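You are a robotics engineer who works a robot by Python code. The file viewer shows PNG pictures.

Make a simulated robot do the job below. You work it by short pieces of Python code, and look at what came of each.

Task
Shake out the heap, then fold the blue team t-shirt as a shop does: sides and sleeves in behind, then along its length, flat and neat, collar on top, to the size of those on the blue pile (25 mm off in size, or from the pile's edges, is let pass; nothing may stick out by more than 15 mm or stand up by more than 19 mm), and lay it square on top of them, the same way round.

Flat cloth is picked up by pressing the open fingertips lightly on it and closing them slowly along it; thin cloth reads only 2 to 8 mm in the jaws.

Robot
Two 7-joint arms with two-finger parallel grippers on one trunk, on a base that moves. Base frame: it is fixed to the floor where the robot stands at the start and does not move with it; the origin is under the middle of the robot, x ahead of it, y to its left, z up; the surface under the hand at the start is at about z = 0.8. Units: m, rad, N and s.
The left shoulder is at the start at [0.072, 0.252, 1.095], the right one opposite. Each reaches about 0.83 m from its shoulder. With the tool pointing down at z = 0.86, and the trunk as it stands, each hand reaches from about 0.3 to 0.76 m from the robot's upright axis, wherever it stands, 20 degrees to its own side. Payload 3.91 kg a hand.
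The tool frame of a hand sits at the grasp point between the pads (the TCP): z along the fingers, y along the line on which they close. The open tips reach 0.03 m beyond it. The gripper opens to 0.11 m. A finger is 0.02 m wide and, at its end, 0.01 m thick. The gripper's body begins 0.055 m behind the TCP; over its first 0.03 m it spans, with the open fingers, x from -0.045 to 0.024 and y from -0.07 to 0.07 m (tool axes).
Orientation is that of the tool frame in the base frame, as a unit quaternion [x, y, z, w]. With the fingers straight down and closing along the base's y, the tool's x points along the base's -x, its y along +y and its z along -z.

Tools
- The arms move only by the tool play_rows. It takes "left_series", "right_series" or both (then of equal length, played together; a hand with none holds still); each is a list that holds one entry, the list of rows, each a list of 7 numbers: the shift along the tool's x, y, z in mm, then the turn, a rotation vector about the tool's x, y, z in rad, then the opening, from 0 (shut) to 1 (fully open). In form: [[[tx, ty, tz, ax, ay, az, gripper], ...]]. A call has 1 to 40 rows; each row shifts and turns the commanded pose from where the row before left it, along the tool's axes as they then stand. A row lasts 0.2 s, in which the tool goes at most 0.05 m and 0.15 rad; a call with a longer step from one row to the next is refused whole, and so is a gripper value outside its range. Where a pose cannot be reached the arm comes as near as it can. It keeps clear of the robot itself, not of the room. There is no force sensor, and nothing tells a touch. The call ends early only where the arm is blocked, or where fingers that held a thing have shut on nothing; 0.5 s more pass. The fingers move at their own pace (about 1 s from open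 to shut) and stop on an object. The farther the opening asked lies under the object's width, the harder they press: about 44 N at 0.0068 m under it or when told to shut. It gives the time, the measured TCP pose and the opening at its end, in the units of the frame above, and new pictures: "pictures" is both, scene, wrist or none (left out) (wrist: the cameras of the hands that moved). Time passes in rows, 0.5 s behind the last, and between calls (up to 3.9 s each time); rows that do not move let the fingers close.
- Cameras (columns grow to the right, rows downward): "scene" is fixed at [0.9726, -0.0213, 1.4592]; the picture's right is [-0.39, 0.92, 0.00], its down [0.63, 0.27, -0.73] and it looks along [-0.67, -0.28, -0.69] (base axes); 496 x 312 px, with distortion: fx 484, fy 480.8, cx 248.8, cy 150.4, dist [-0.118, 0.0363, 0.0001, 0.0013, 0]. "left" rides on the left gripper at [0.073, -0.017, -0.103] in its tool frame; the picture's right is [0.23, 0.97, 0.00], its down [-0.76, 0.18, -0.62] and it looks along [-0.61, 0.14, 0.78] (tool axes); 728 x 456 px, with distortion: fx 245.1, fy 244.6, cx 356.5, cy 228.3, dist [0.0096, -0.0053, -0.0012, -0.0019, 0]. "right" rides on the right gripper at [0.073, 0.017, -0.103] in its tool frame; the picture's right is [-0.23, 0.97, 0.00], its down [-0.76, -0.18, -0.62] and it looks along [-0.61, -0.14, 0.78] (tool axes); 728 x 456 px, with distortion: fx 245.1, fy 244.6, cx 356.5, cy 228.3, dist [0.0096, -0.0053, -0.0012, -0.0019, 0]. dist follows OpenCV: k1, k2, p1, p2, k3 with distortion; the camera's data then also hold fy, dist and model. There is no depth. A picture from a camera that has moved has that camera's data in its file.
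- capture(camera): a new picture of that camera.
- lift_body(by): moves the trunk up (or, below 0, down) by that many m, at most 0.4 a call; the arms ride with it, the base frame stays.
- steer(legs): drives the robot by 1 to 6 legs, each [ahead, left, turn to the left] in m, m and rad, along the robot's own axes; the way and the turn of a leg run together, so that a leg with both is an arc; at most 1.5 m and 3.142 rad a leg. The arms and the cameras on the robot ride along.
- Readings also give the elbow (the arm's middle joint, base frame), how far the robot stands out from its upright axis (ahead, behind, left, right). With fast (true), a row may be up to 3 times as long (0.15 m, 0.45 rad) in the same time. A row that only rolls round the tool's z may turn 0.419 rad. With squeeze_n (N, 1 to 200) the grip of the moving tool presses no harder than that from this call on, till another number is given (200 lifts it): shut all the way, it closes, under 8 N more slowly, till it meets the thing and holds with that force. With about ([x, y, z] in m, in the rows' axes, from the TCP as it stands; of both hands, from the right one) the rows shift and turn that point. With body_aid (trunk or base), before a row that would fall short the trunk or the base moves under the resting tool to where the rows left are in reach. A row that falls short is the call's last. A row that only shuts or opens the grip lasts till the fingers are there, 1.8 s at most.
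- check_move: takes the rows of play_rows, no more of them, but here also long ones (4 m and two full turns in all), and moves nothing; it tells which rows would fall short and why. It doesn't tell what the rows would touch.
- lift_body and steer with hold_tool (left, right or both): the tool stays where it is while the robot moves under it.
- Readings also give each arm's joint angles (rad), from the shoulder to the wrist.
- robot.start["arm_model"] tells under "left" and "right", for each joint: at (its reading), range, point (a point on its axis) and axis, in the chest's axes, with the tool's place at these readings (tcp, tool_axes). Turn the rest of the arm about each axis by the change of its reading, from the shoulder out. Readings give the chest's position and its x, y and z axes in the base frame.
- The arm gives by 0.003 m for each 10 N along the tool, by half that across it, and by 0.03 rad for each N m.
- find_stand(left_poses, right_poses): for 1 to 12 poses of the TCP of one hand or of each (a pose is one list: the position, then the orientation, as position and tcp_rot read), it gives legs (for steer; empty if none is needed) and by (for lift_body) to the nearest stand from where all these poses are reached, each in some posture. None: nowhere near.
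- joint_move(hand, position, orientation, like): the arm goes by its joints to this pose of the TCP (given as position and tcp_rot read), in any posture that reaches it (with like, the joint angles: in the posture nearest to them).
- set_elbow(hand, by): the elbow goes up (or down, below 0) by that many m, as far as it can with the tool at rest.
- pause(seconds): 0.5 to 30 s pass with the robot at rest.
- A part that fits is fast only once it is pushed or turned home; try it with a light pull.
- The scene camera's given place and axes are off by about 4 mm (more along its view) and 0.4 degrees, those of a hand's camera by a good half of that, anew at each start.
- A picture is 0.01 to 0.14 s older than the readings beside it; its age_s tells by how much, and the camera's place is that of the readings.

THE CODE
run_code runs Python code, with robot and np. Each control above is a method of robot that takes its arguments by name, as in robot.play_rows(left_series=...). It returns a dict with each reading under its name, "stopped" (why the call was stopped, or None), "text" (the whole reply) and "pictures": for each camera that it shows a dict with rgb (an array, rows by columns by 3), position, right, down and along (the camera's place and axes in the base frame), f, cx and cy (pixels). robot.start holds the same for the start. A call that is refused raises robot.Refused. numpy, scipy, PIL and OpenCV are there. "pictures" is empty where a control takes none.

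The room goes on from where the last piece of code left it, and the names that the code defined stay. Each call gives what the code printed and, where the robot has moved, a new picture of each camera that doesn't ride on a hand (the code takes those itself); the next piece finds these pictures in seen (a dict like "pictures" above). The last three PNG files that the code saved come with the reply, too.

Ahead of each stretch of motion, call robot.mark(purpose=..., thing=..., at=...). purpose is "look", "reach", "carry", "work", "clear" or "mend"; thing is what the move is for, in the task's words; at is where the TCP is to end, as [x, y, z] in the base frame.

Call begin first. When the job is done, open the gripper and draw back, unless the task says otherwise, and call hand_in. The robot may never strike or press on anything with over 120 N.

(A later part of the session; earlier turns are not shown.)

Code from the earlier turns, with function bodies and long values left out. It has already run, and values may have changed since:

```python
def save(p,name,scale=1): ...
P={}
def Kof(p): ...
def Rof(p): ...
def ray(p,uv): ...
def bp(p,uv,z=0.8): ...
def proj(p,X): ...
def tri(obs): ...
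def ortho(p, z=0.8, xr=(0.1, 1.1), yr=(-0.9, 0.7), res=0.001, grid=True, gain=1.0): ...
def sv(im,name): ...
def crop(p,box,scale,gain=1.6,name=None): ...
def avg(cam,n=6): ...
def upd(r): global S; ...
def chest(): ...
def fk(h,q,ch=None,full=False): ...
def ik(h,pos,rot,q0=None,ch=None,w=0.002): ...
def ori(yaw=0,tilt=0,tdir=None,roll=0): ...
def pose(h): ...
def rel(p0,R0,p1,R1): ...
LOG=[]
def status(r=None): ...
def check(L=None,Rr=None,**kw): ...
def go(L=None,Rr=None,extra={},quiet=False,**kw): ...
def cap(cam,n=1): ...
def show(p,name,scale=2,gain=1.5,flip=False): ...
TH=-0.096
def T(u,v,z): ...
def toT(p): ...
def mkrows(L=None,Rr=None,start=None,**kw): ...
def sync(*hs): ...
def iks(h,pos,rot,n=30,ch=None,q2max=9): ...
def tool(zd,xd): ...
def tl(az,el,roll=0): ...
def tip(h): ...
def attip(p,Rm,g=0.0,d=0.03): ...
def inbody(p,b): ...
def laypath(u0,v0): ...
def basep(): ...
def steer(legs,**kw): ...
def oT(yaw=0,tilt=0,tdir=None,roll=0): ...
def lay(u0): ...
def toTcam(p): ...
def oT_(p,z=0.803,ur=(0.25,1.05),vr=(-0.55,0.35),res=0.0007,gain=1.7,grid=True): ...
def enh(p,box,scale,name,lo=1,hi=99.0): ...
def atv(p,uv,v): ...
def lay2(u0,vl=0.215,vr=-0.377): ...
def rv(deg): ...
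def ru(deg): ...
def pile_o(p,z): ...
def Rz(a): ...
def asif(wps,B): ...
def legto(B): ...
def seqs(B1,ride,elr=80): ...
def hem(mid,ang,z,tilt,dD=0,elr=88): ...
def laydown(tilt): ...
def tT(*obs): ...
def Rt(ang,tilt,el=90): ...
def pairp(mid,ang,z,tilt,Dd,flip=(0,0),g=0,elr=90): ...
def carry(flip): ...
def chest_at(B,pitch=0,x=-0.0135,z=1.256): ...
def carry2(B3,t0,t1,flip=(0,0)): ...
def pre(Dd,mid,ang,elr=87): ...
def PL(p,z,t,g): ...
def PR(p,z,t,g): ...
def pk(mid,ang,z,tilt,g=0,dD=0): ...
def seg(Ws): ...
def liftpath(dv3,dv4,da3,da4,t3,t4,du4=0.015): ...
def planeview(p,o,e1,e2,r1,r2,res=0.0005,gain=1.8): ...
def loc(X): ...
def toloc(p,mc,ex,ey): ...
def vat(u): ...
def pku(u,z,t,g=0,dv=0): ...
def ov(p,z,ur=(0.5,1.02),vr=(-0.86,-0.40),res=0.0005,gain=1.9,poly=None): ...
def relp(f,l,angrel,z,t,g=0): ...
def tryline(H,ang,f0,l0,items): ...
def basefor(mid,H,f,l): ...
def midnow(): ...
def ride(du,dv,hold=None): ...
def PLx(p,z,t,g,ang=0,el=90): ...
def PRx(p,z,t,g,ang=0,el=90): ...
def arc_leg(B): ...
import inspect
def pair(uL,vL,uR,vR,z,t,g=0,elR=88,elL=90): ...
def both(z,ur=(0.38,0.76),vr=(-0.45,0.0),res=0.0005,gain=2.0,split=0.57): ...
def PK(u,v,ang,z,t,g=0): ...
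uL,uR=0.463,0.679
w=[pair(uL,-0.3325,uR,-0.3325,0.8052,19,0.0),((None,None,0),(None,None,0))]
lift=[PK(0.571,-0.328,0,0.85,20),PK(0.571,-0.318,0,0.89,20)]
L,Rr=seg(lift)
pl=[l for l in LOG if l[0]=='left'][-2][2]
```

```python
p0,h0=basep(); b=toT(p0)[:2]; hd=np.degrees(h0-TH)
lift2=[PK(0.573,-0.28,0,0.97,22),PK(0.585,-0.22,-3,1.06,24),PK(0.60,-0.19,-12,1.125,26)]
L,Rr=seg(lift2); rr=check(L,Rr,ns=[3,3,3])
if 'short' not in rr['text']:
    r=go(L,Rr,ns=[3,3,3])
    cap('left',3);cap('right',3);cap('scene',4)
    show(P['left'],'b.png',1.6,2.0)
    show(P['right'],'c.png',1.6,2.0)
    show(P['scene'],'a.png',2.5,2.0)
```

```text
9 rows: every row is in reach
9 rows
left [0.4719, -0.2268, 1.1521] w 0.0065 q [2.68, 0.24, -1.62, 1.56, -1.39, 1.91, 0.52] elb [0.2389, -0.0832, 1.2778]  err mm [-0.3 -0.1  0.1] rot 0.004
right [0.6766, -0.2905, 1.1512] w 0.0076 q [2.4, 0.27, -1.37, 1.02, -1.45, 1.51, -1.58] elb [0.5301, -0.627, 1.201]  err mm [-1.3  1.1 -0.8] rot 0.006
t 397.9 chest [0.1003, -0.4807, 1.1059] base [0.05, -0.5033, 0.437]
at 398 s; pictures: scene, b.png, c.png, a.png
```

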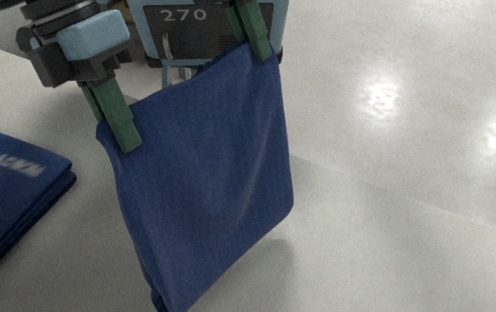

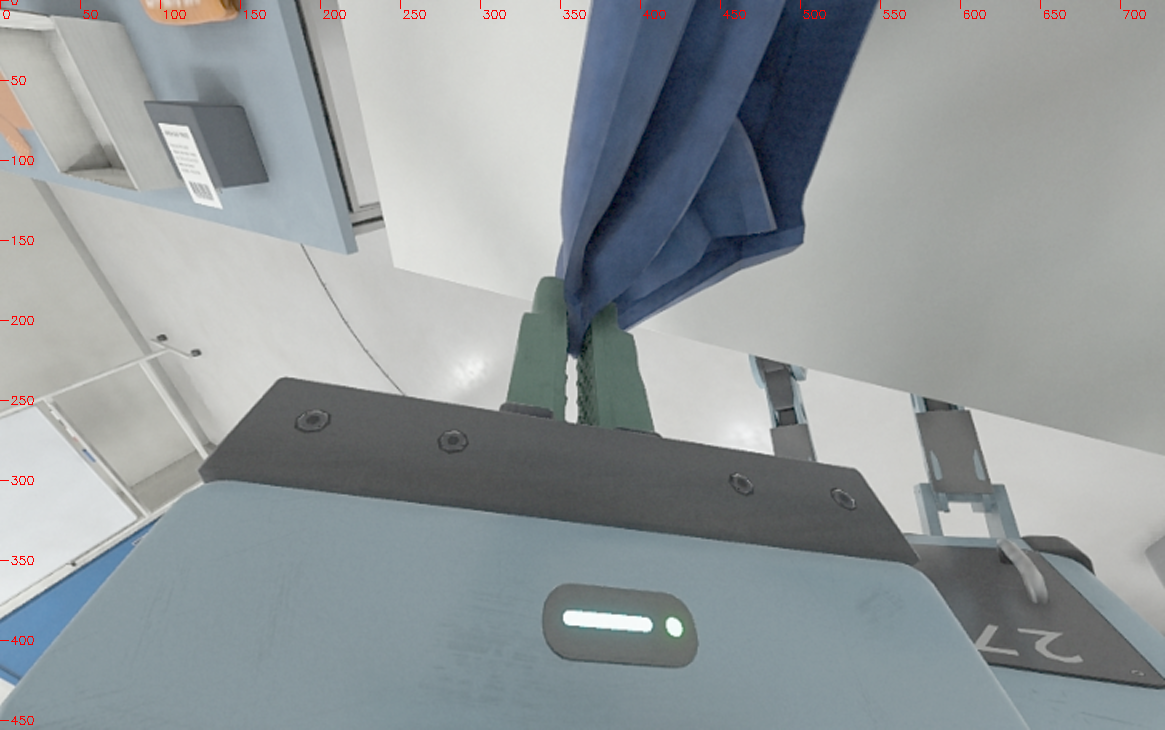

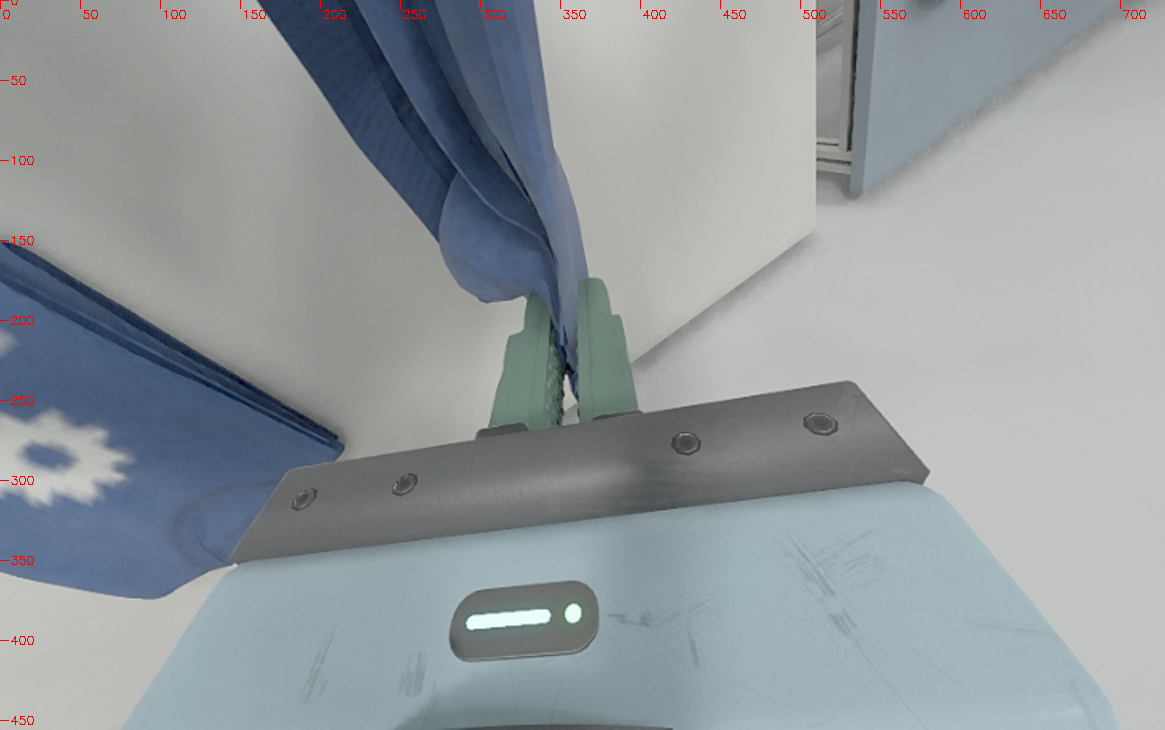

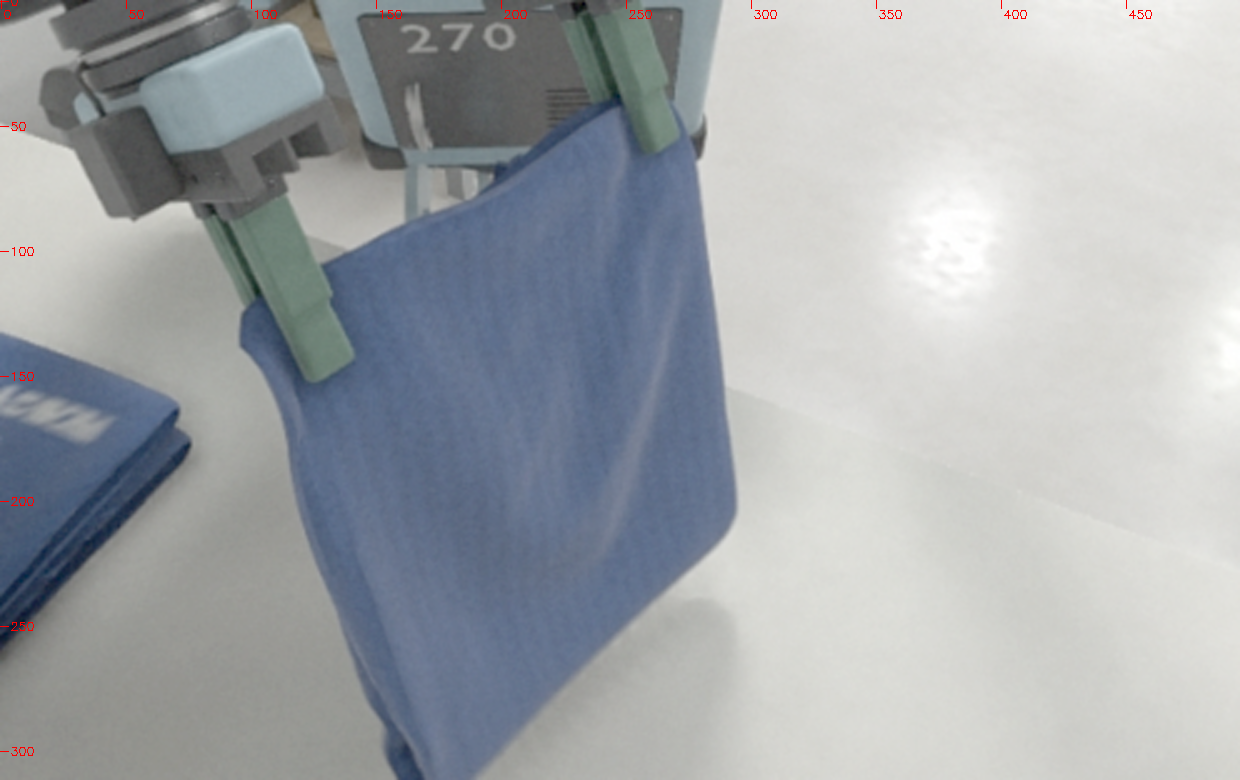

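```python
def hitplane(p,uv,a,b_):
    o=np.array(p['position']); d=bp(p,[uv],0.0)[0]-o
    n=np.cross(b_-a,[0,0,1.]); n/=np.linalg.norm(n)
    return o+d*((a-o)@n)/(d@n)
tl_,tr_=tip('left'),tip('right'); e=(tr_-tl_)/np.linalg.norm(tr_-tl_)
for uv in [(295,205),(291,216),(240,266),(192,310),(278,63),(122,205)]:
    X=hitplane(P['scene'],uv,tl_,tr_); print(uv,'along',round((X-tl_)@e,3),'below',round(tl_[2]-X[2],3))
yaw=[relp(0.56,0.0,-65,1.13,28),relp(0.49,0.0,-88,1.13,24),relp(0.42,0,-90,1.125,15)]
L,Rr=seg(yaw); rr=check(L,Rr,ns=[4,4,3])
```

```text
(295, 205) along -0.121 below 0.41
(291, 216) along -0.11 below 0.435
(240, 266) along 0.048 below 0.432
(192, 310) along 0.173 below 0.421
(278, 63) along -0.041 below 0.033
(122, 205) along 0.243 below 0.079
11 rows: every row is in reach
at 400 s; pictures: scene
```

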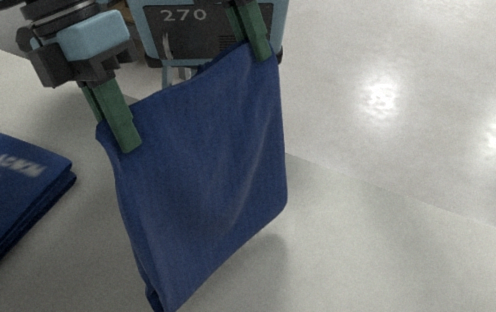

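```python
r=go(L,Rr,ns=[7,5,4])
if not r['stopped'] and 'short' not in r['text']:
    # pile centre line: v=-0.644 at u=0.574, direction 4.2 deg
    def vline(u): return -0.644+(u-0.574)*np.tan(np.radians(4.2))
    B=(0.11,vline(0.11)+0.002,4.2)
    leg=arc_leg(B); print(leg)
    r=steer([leg])
    p0,h0=basep(); b=toT(p0)[:2]; hd=np.degrees(h0-TH); print(b,hd,toT(tip('left')),toT(tip('right')))
    cap('left',3);cap('right',3);cap('scene',4)
    show(P['left'],'b.png',1.6,2.0)
    show(P['right'],'c.png',1.6,2.0)
    show(P['scene'],'a.png',2.5,2.0)
```

```text
16 rows
left [0.3776, -0.2317, 1.1538] w 0.0063 q [2.66, 0.56, -1.42, 1.98, -1.21, 1.76, -0.09] elb [0.172, -0.002, 1.2589]  err mm [-0.3 -0.7 -0.2] rot 0.006
right [0.469, -0.4263, 1.1537] w 0.0074 q [2.63, 0.55, -1.39, 1.96, -1.23, 1.78, -0.08] elb [0.515, -0.729, 1.2541]  err mm [-0.2  0.3 -0.3] rot 0.005
t 404.0 chest [0.1002, -0.4809, 1.1064] base [0.05, -0.5033, 0.437]
[-0.04263420593240625, -0.17681281598464085, -0.45969617141623814]
left [0.4594, -0.5786, 1.1539] w 0.0062 q [2.66, 0.56, -1.42, 1.97, -1.21, 1.76, -0.09] elb [0.3719, -0.284, 1.259]  err mm [0. 0. 0.] rot 0.000
right [0.458, -0.7934, 1.1534] w 0.0073 q [2.63, 0.54, -1.39, 1.96, -1.23, 1.78, -0.08] elb [0.37, -1.0868, 1.2539]  err mm [0. 0. 0.] rot 0.000
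t 406.4 chest [0.1012, -0.6844, 1.1063] base [0.0489, -0.6874, -0.009]
base in table frame [ 0.115 -0.68   0.   ] 0.087 stands out [0.45, 0.3, 0.47, 0.46]
[ 0.11456393 -0.6795477 ] 4.984732817638163 [ 0.52052211 -0.53105656  1.12493789] [ 0.53967477 -0.74544385  1.12441689]
at 407 s; pictures: scene, b.png, c.png, a.png
```

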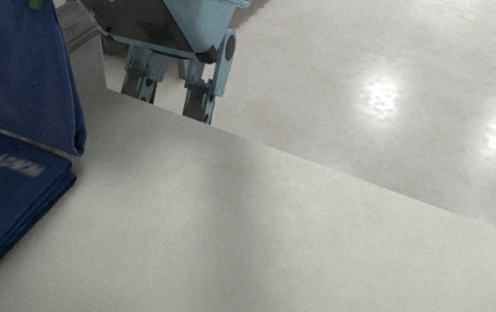

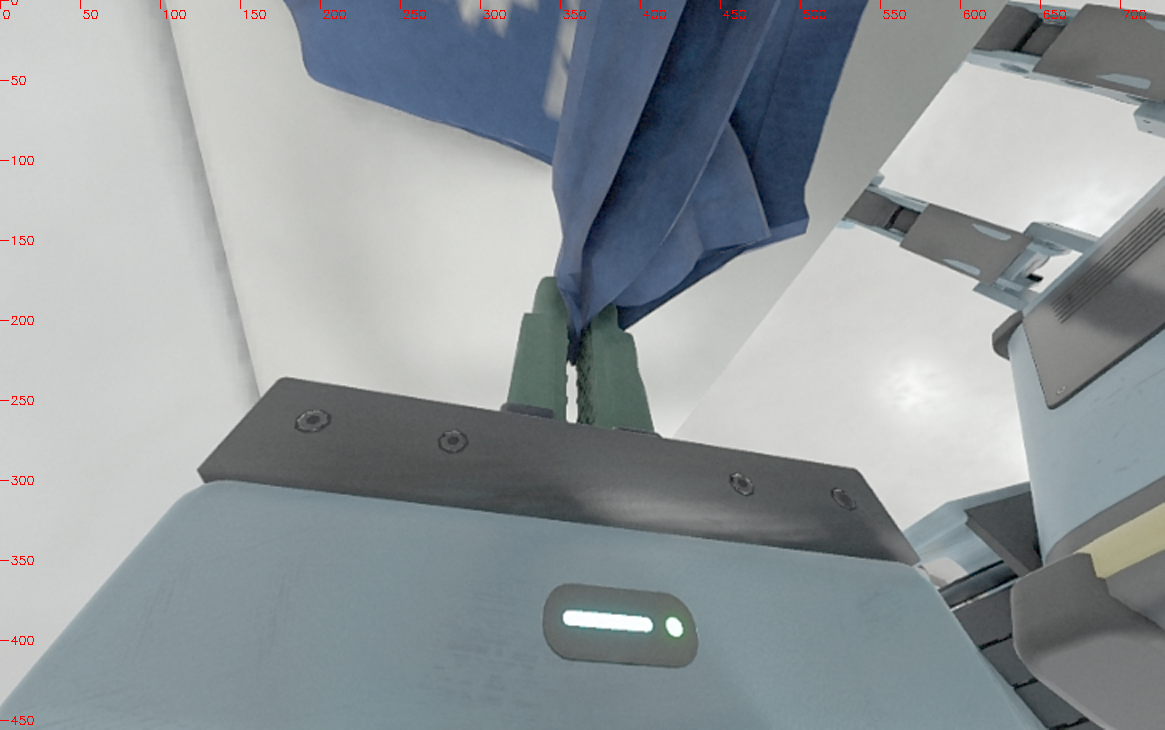

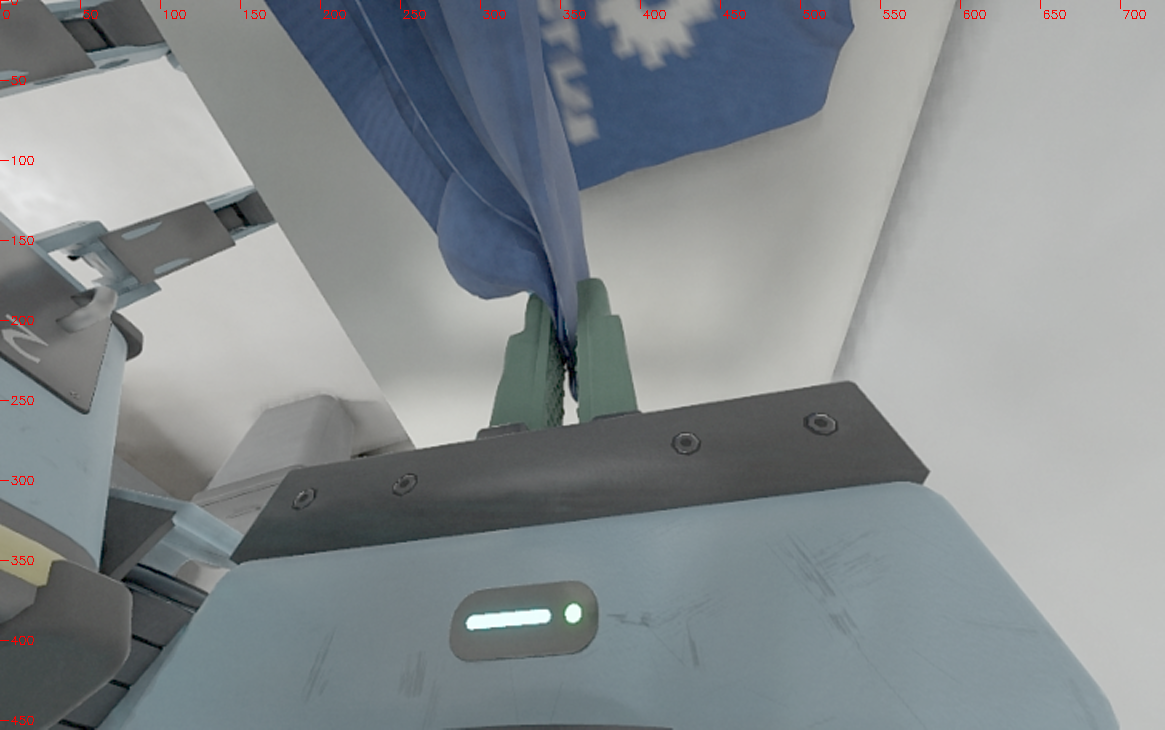

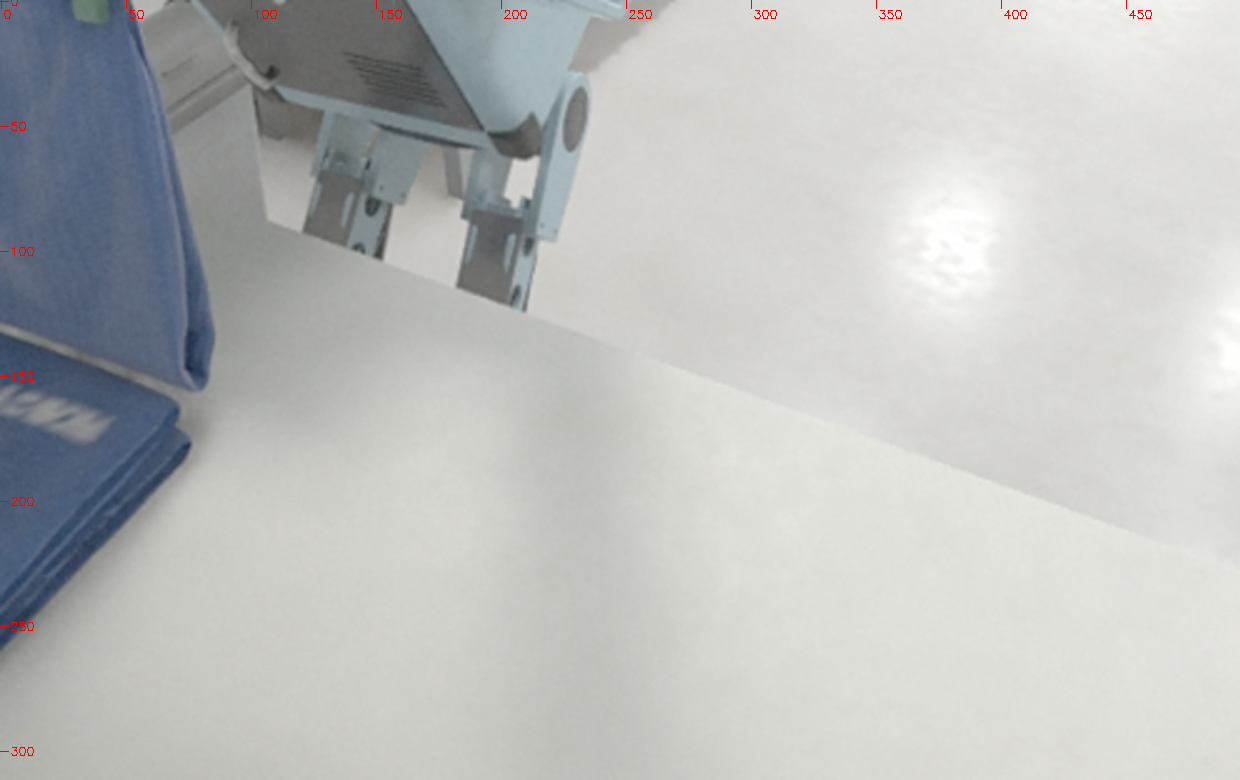

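```python
cap('left',3);cap('right',3);cap('scene',4)
sv(ov(P['left'],0.835,ur=(0.45,1.0),vr=(-0.86,-0.40),res=0.0006),'b.png')
sv(ov(P['right'],0.835,ur=(0.45,1.0),vr=(-0.86,-0.40),res=0.0006),'c.png')
crop(P['scene'],(0,60,140,220),6,2.2,'a.png')
for z in [0.83,0.84,0.85,0.86]: print(z,toT(bp(P['scene'],[(79,155)],z)[0]), toT(bp(P['scene'],[(20,137)],z)[0]))
```

```text
0.83 [ 0.54774573 -0.52103685  0.83      ] [ 0.56605251 -0.665669    0.83      ]
0.84 [ 0.5544593  -0.51161121  0.84      ] [ 0.57247512 -0.65394469  0.84      ]
0.85 [ 0.56117286 -0.50218558  0.85      ] [ 0.57889773 -0.64222038  0.85      ]
0.86 [ 0.56788643 -0.49275994  0.86      ] [ 0.58532035 -0.63049608  0.86      ]
at 409 s; pictures: b.png, c.png, a.png
```

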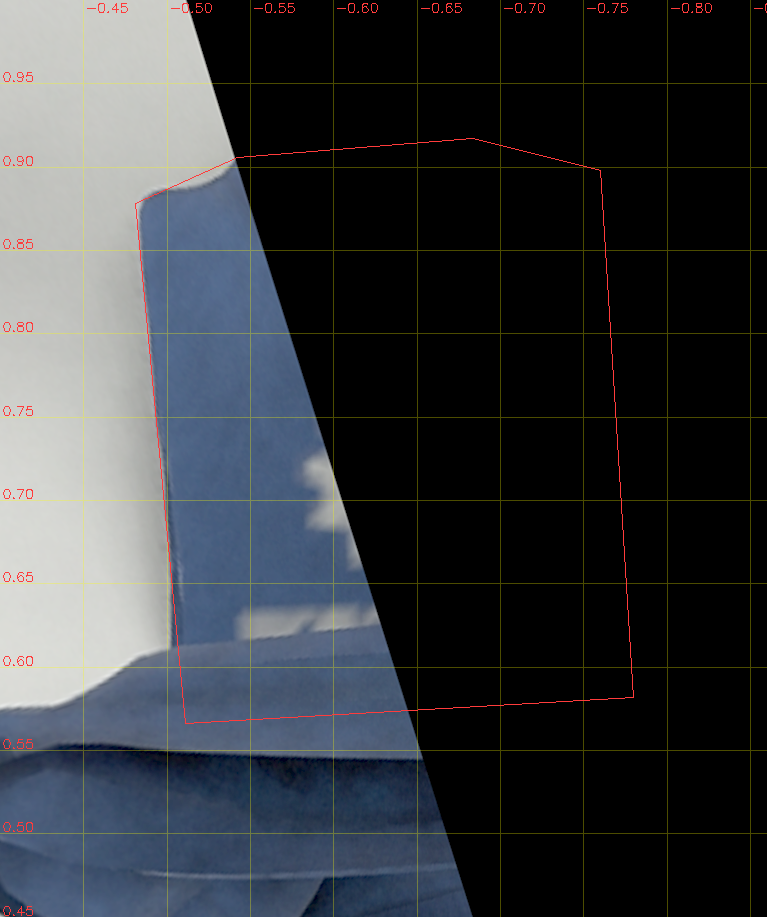

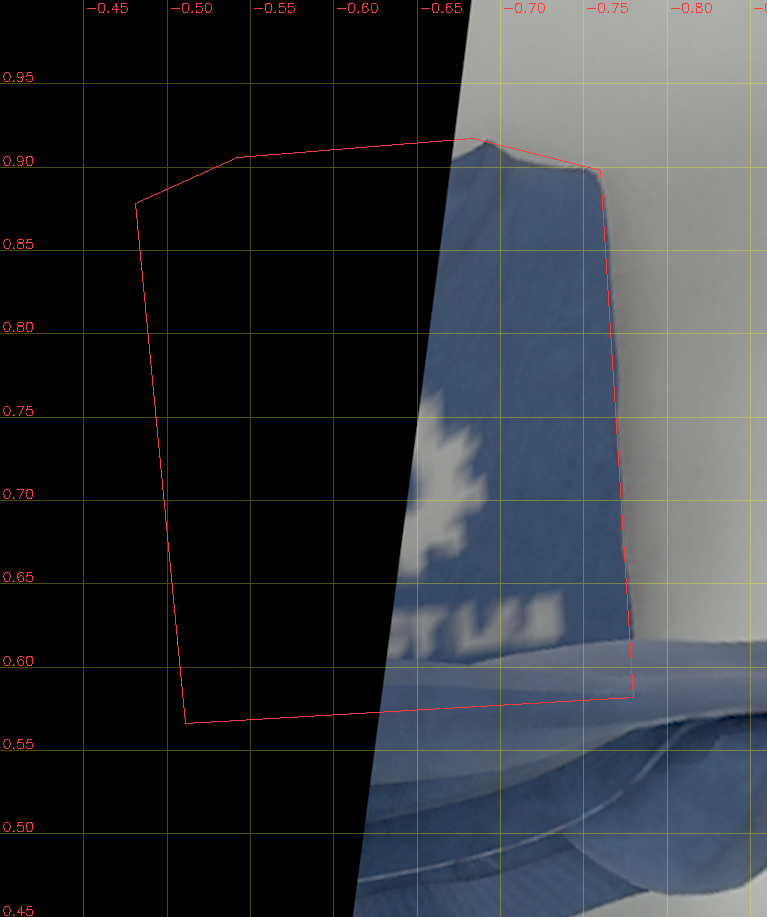

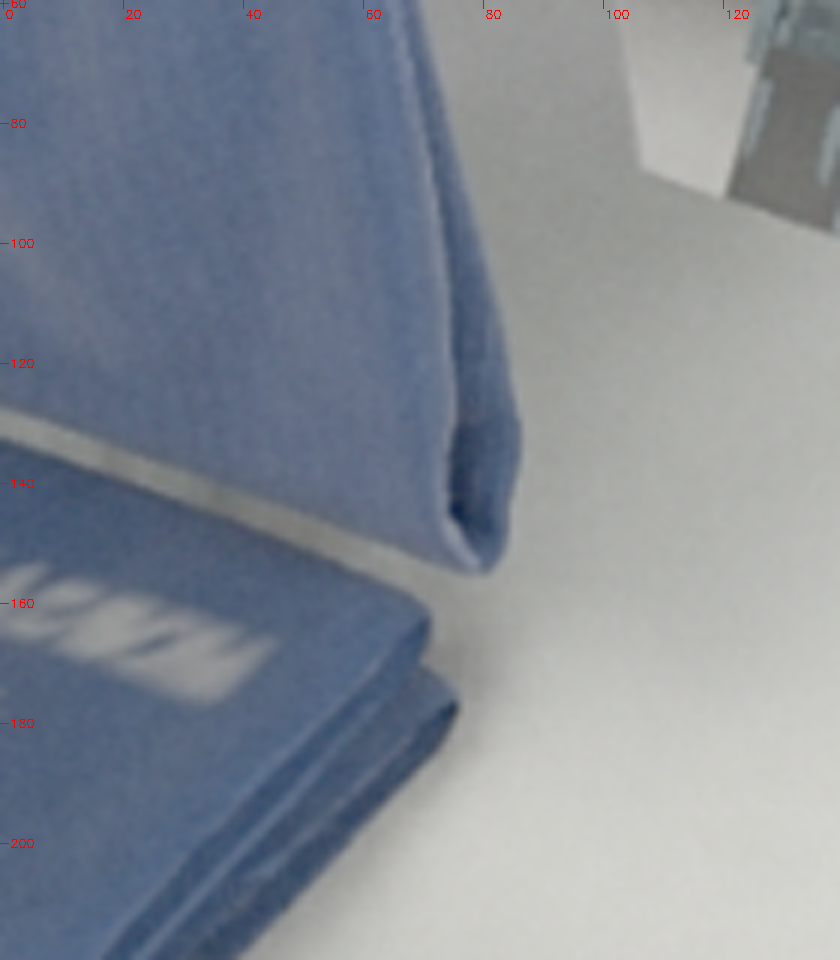

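```python
ANG=-85.8
def PP(u,z,t,g=0,dv=0.001): return pk((u,vline(u)+dv),ANG,z,t,g)
w=[PP(0.528,1.10,8),PP(0.545,1.076,8)]
lay=[PP(0.70,1.025,3),PP(0.76,0.965,-3),PP(0.805,0.90,-10),PP(0.825,0.865,-14)]
fin=[PP(0.846,0.855,-15),PP(0.90,0.855,0,0.2)]
L,Rr=seg(w); rr=check(L,Rr,ns=[3,3])
L2_,R2_=seg(lay+fin); Bf=(b[0]+0.10,b[1]+0.0073,hd)
rr2=check(L+asif(L2_,Bf),Rr+asif(R2_,Bf),ns=[2,2,2,2,2,2,1,3])
if 'short' not in rr['text']+rr2['text']:
    r=go(L,Rr,ns=[3,3])
    r=ride(0.10,0.0073)
    p0,h0=basep(); b=toT(p0)[:2]; hd=np.degrees(h0-TH); print(b,hd,toT(tip('left')),toT(tip('right')))
    cap('left',3);cap('right',3);cap('scene',4)
    show(P['left'],'b.png',1.6,2.0)
    show(P['right'],'c.png',1.6,2.0)
    crop(P['scene'],(0,40,140,220),6,2.2,'a.png')
```

```text
6 rows: every row is in reach
16 rows: every row is in reach
6 rows
left [0.4786, -0.5869, 1.1055] w 0.0062 q [2.54, 0.54, -1.46, 1.93, -1.23, 1.72, -0.15] elb [0.3932, -0.2909, 1.229]  err mm [-0.3 -0.5 -0.2] rot 0.002
right [0.4743, -0.8025, 1.106] w 0.0073 q [2.52, 0.57, -1.43, 1.95, -1.24, 1.75, -0.12] elb [0.383, -1.095, 1.2211]  err mm [ 0.3 -0.3  0.3] rot 0.005
t 410.9 chest [0.1012, -0.6856, 1.1063] base [0.0489, -0.6878, -0.009]
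left [0.5768, -0.5891, 1.1061] w 0.0062 q [2.54, 0.54, -1.46, 1.93, -1.23, 1.72, -0.15] elb [0.491, -0.294, 1.229]  err mm [0. 0. 0.] rot 0.000
right [0.5717, -0.8049, 1.1062] w 0.0073 q [2.52, 0.57, -1.43, 1.95, -1.23, 1.75, -0.12] elb [0.4811, -1.097, 1.221]  err mm [0. 0. 0.] rot 0.000
t 412.7 chest [0.1988, -0.6882, 1.1064] base [0.143, -0.6894, -0.009]
base in table frame [ 0.208 -0.673  0.   ] 0.087 stands out [0.48, 0.3, 0.46, 0.47]
[ 0.20842235 -0.67251876] 4.984732817638163 [ 0.63481732 -0.53063677  1.07639997] [ 0.65027039 -0.7460887   1.07647634]
at 413 s; pictures: scene, b.png, c.png, a.png
```

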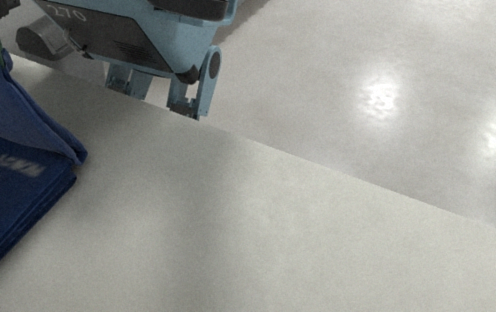

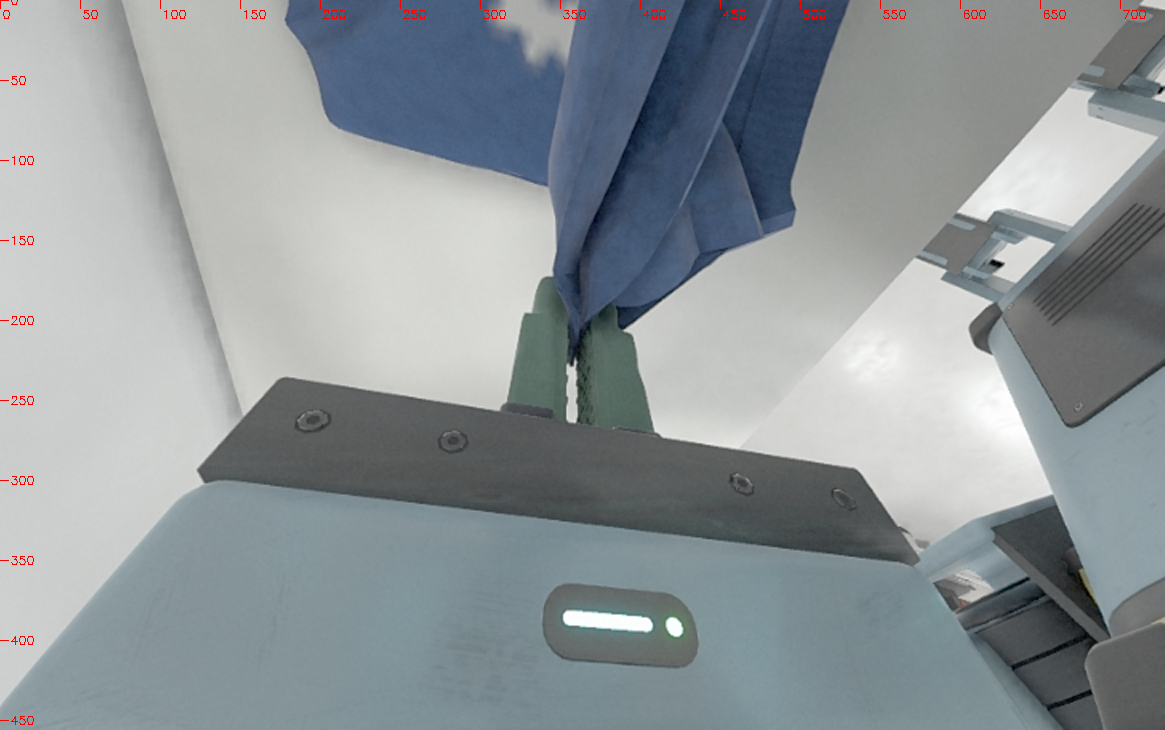

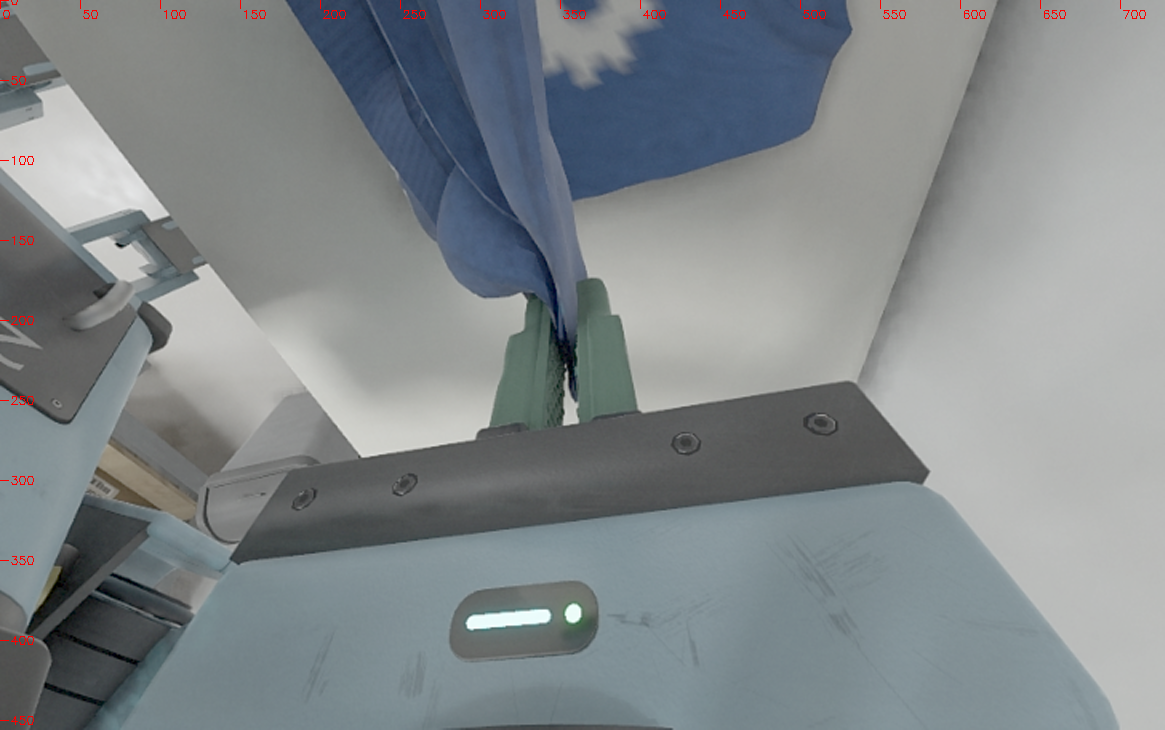

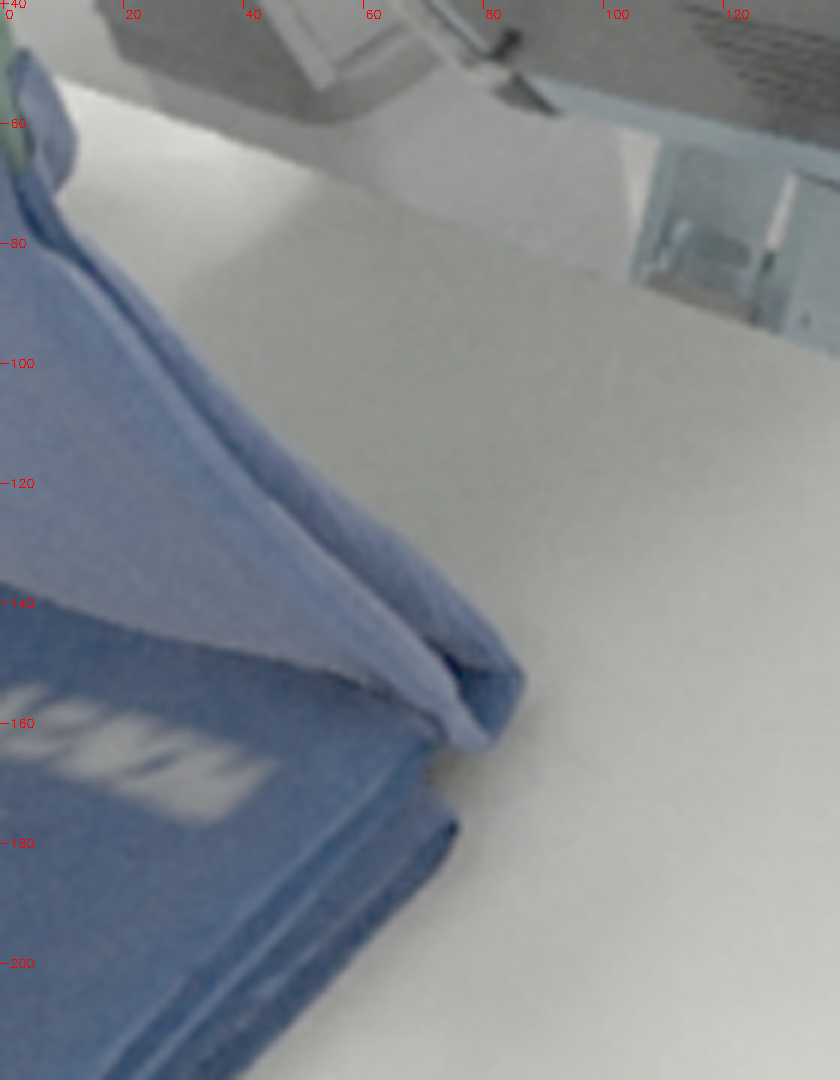

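```python
L,Rr=seg(lay); rr=check(L,Rr,ns=[3,3,3,2])
if 'short' not in rr['text']:
    r=go(L,Rr,ns=[3,3,3,2])
    cap('left',3);cap('right',3);cap('scene',4)
    show(P['left'],'b.png',1.6,2.0)
    show(P['right'],'c.png',1.6,2.0)
    crop(P['scene'],(0,100,140,280),6,2.2,'a.png')
```

```text
11 rows: every row is in reach
11 rows
left [0.7712, -0.5932, 0.8944] w 0.006 q [2.09, 0.11, -1.64, 0.74, -1.38, 1.72, -0.93] elb [0.5541, -0.434, 1.0931]  err mm [ 0.2 -0.3  0.3] rot 0.003
right [0.7667, -0.8082, 0.8944] w 0.0073 q [2.08, 0.16, -1.61, 0.81, -1.4, 1.72, -0.89] elb [0.547, -0.9681, 1.091]  err mm [0.6 0.8 0.3] rot 0.008
t 416.0 chest [0.1992, -0.6882, 1.1064] base [0.1432, -0.6894, -0.009]
at 416 s; pictures: scene, b.png, c.png, a.png
```

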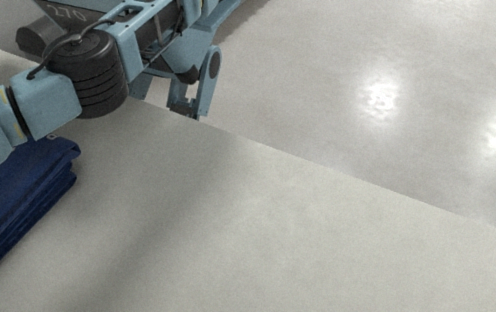

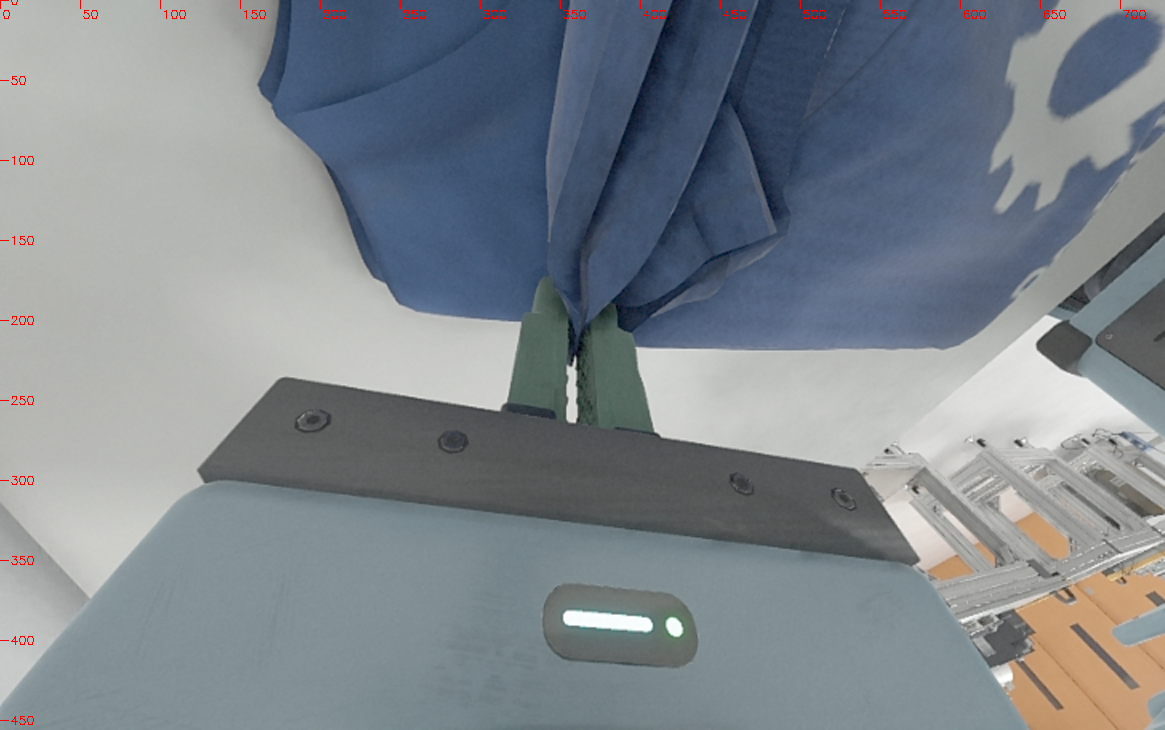

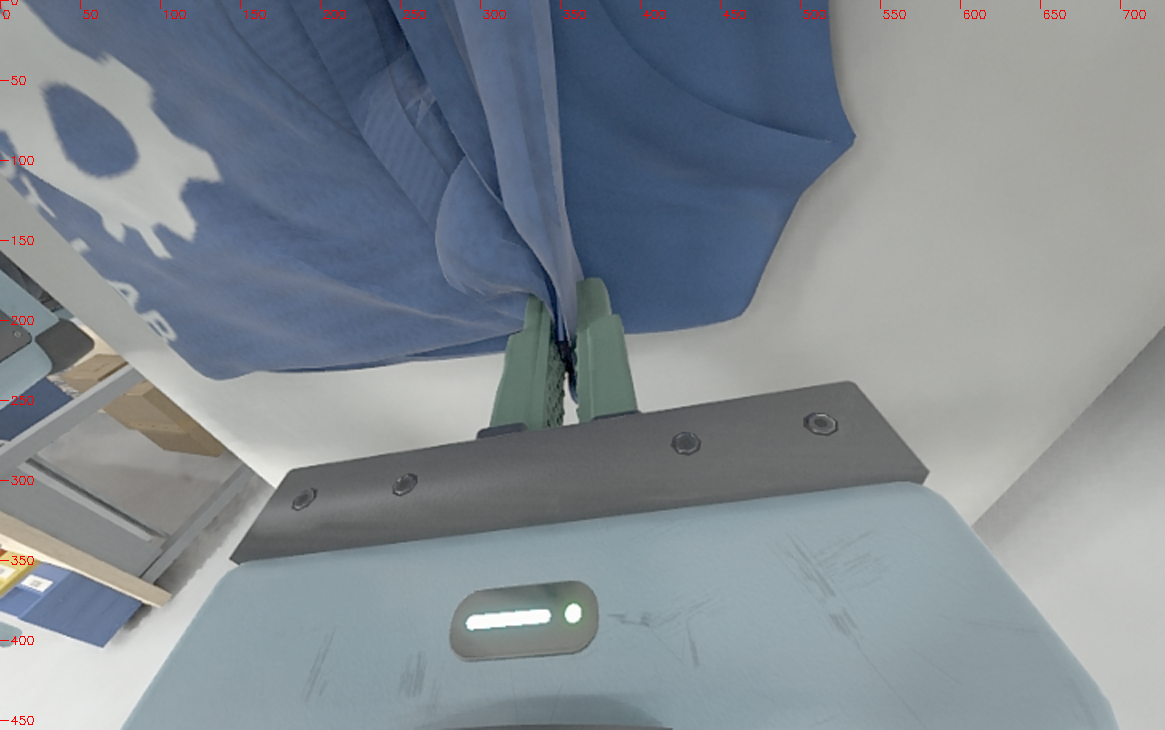

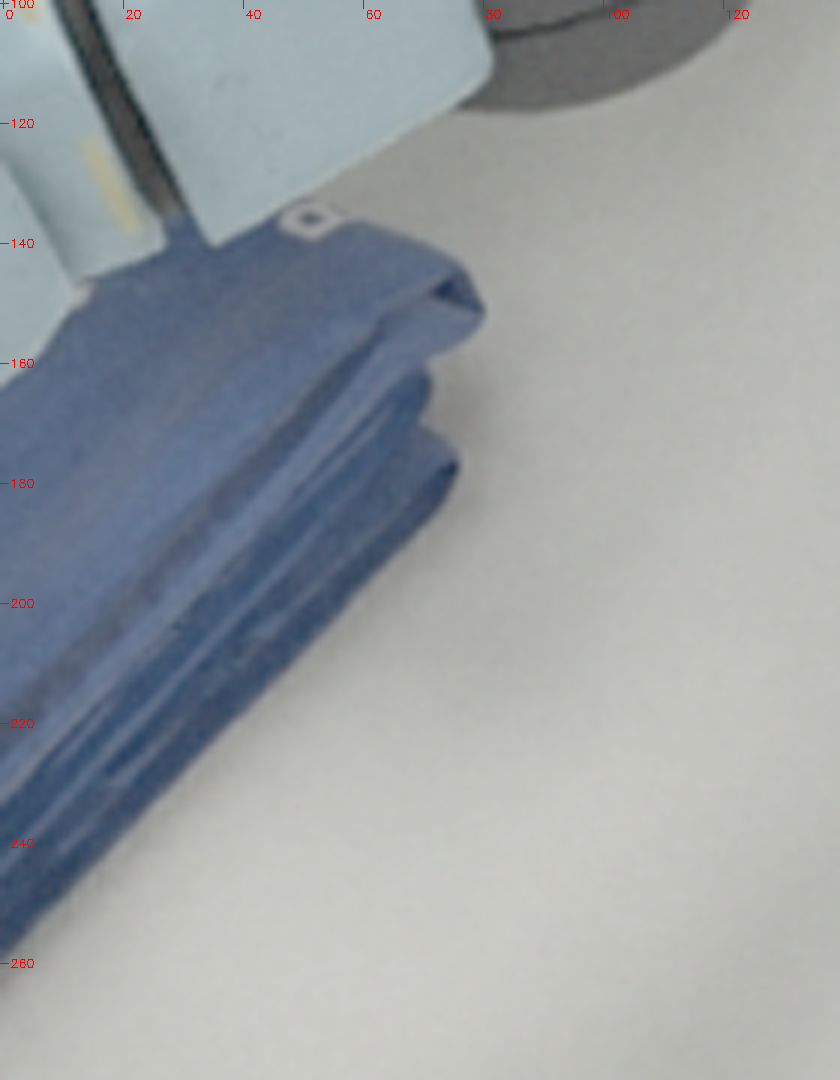

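```python
for uv,z in [((79.5,151),0.848),((76,145),0.858),((71,161),0.835),((76,177),0.815),((58,136),0.865)]:
    print(uv,z,toT(bp(P['scene'],[uv],z)[0]).round(4))
print('left corner tri', toT(tri([(P['scene'],(77,146)),(P['left'],(597,216))])[0]) if isinstance(tri([(P['scene'],(77,146)),(P['left'],(597,216))]),tuple) else toT(tri([(P['scene'],(77,146)),(P['left'],(597,216))])))
a=ov(P['left'],0.855,ur=(0.50,0.96),vr=(-0.84,-0.42),res=0.0005); b_=ov(P['right'],0.855,ur=(0.50,0.96),vr=(-0.84,-0.42),res=0.0005)
m=a.copy(); k=int((0.635-0.42)/0.0005); m[:,k:]=b_[:,k:]; sv(m,'b.png')
sv(ov(P['scene'],0.85,ur=(0.50,0.96),vr=(-0.84,-0.42),res=0.0005),'a.png')
```

```text
(79.5, 151) 0.848 [ 0.5512 -0.5108  0.848 ]
(76, 145) 0.858 [ 0.5488 -0.5186  0.858 ]
(71, 161) 0.835 [ 0.5707 -0.5185  0.835 ]
(76, 177) 0.815 [ 0.5855 -0.4988  0.815 ]
(58, 136) 0.865 [ 0.5512 -0.5604  0.865 ]
left corner tri [ 0.54438774 -0.52259805  0.85359037]
at 416 s; pictures: b.png, a.png
```

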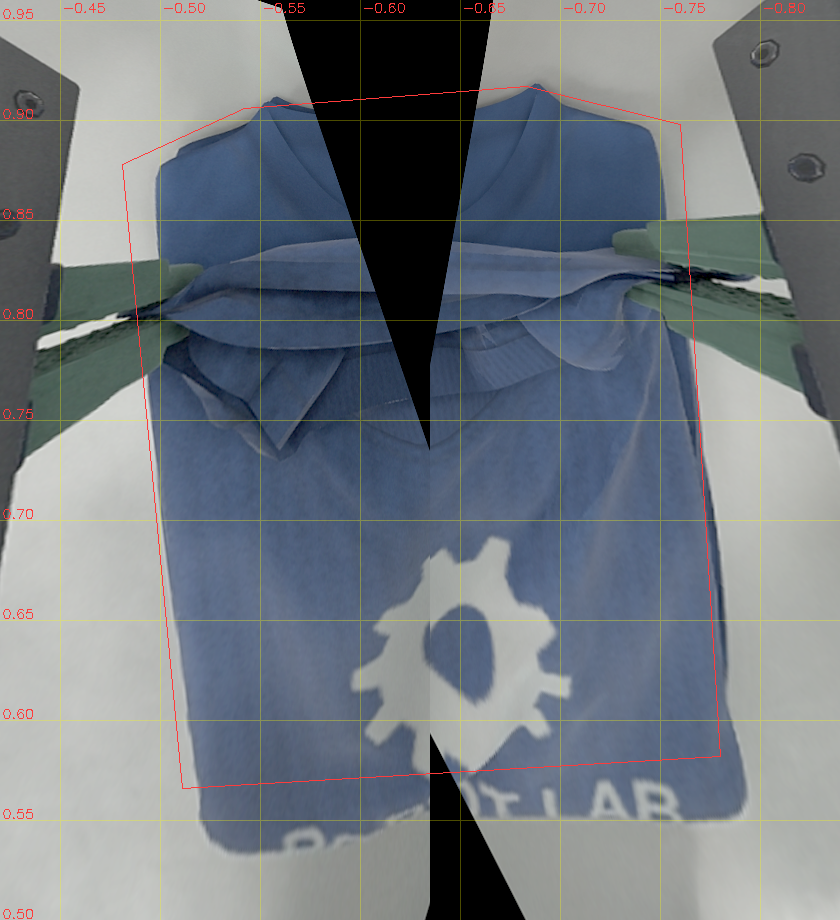

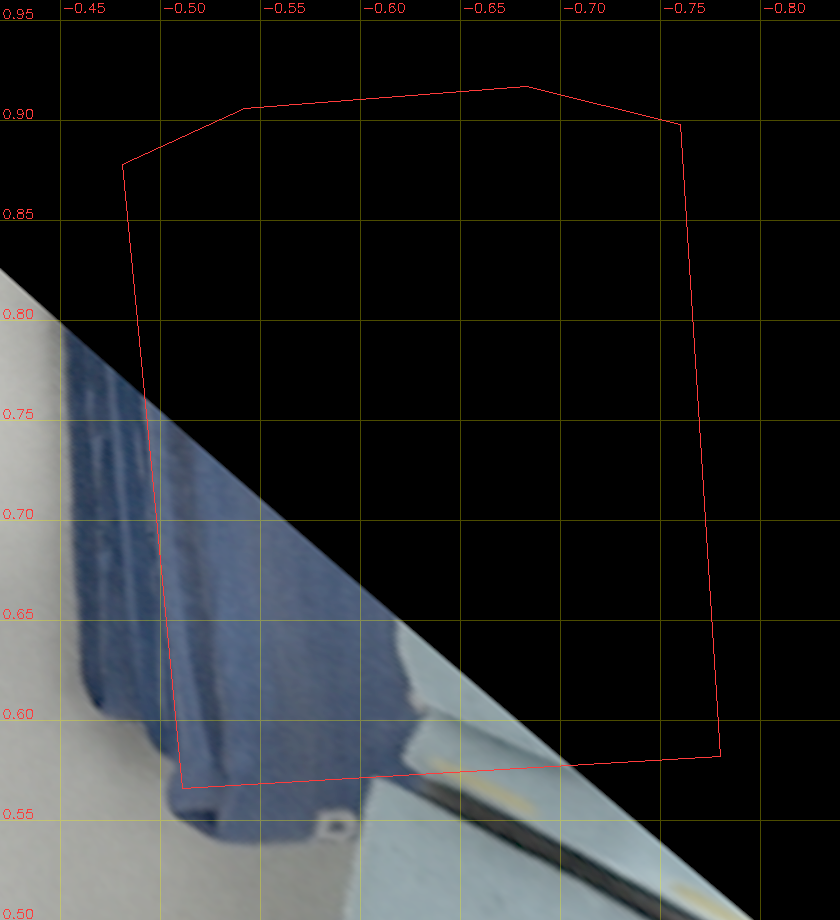

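```python
for t1,t2,ue in [(-12,8,0.925),(-8,10,0.925),(-5,12,0.925)]:
    fin=[PP(0.853,0.856,t1),PP(0.862,0.853,t1+5,0.16),PP(0.89,0.851,(t1+t2)/2+4,0.16),PP(ue,0.851,t2,0.16),PP(0.90,0.93,t2+5,0.3)]
    L,Rr=seg(fin); print(t1,t2,end=' '); rr=check(L,Rr,ns=[3,2,2,2,3])
```

```text
-12 8 12 rows: every row is in reach
-8 10 12 rows: every row is in reach
-5 12 12 rows: every row is in reach
at 418 s; pictures: scene
```

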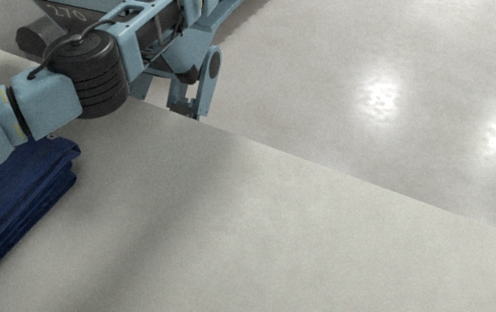

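```python
L,Rr=seg([PP(0.853,0.856,-12)]); r=go(L,Rr,ns=[4])
cap('left',3);cap('right',3);cap('scene',4)
def both2(z,ur=(0.50,0.96),vr=(-0.84,-0.42),res=0.0005,vs=-0.635):
    a=ov(P['left'],z,ur=ur,vr=vr,res=res); b_=ov(P['right'],z,ur=ur,vr=vr,res=res)
    m=a.copy(); k=int((vr[1]-vs)/res); m[:,k:]=b_[:,k:]; return m
sv(both2(0.855),'b.png')
crop(P['scene'],(0,100,140,280),6,2.2,'a.png')
```

```text
4 rows
left [0.7971, -0.5947, 0.8851] w 0.0062 q [2.07, -0.04, -1.66, 0.43, -1.41, 1.7, -1.11] elb [0.5502, -0.4821, 1.086]  err mm [-1.  -1.2 -0.2] rot 0.003
right [0.7934, -0.8091, 0.8855] w 0.0074 q [2.07, 0.04, -1.63, 0.53, -1.43, 1.7, -1.05] elb [0.5481, -0.926, 1.086]  err mm [0.2 0.5 0.2] rot 0.005
t 418.8 chest [0.1991, -0.688, 1.1064] base [0.1433, -0.6894, -0.009]
at 419 s; pictures: scene, b.png, a.png
```

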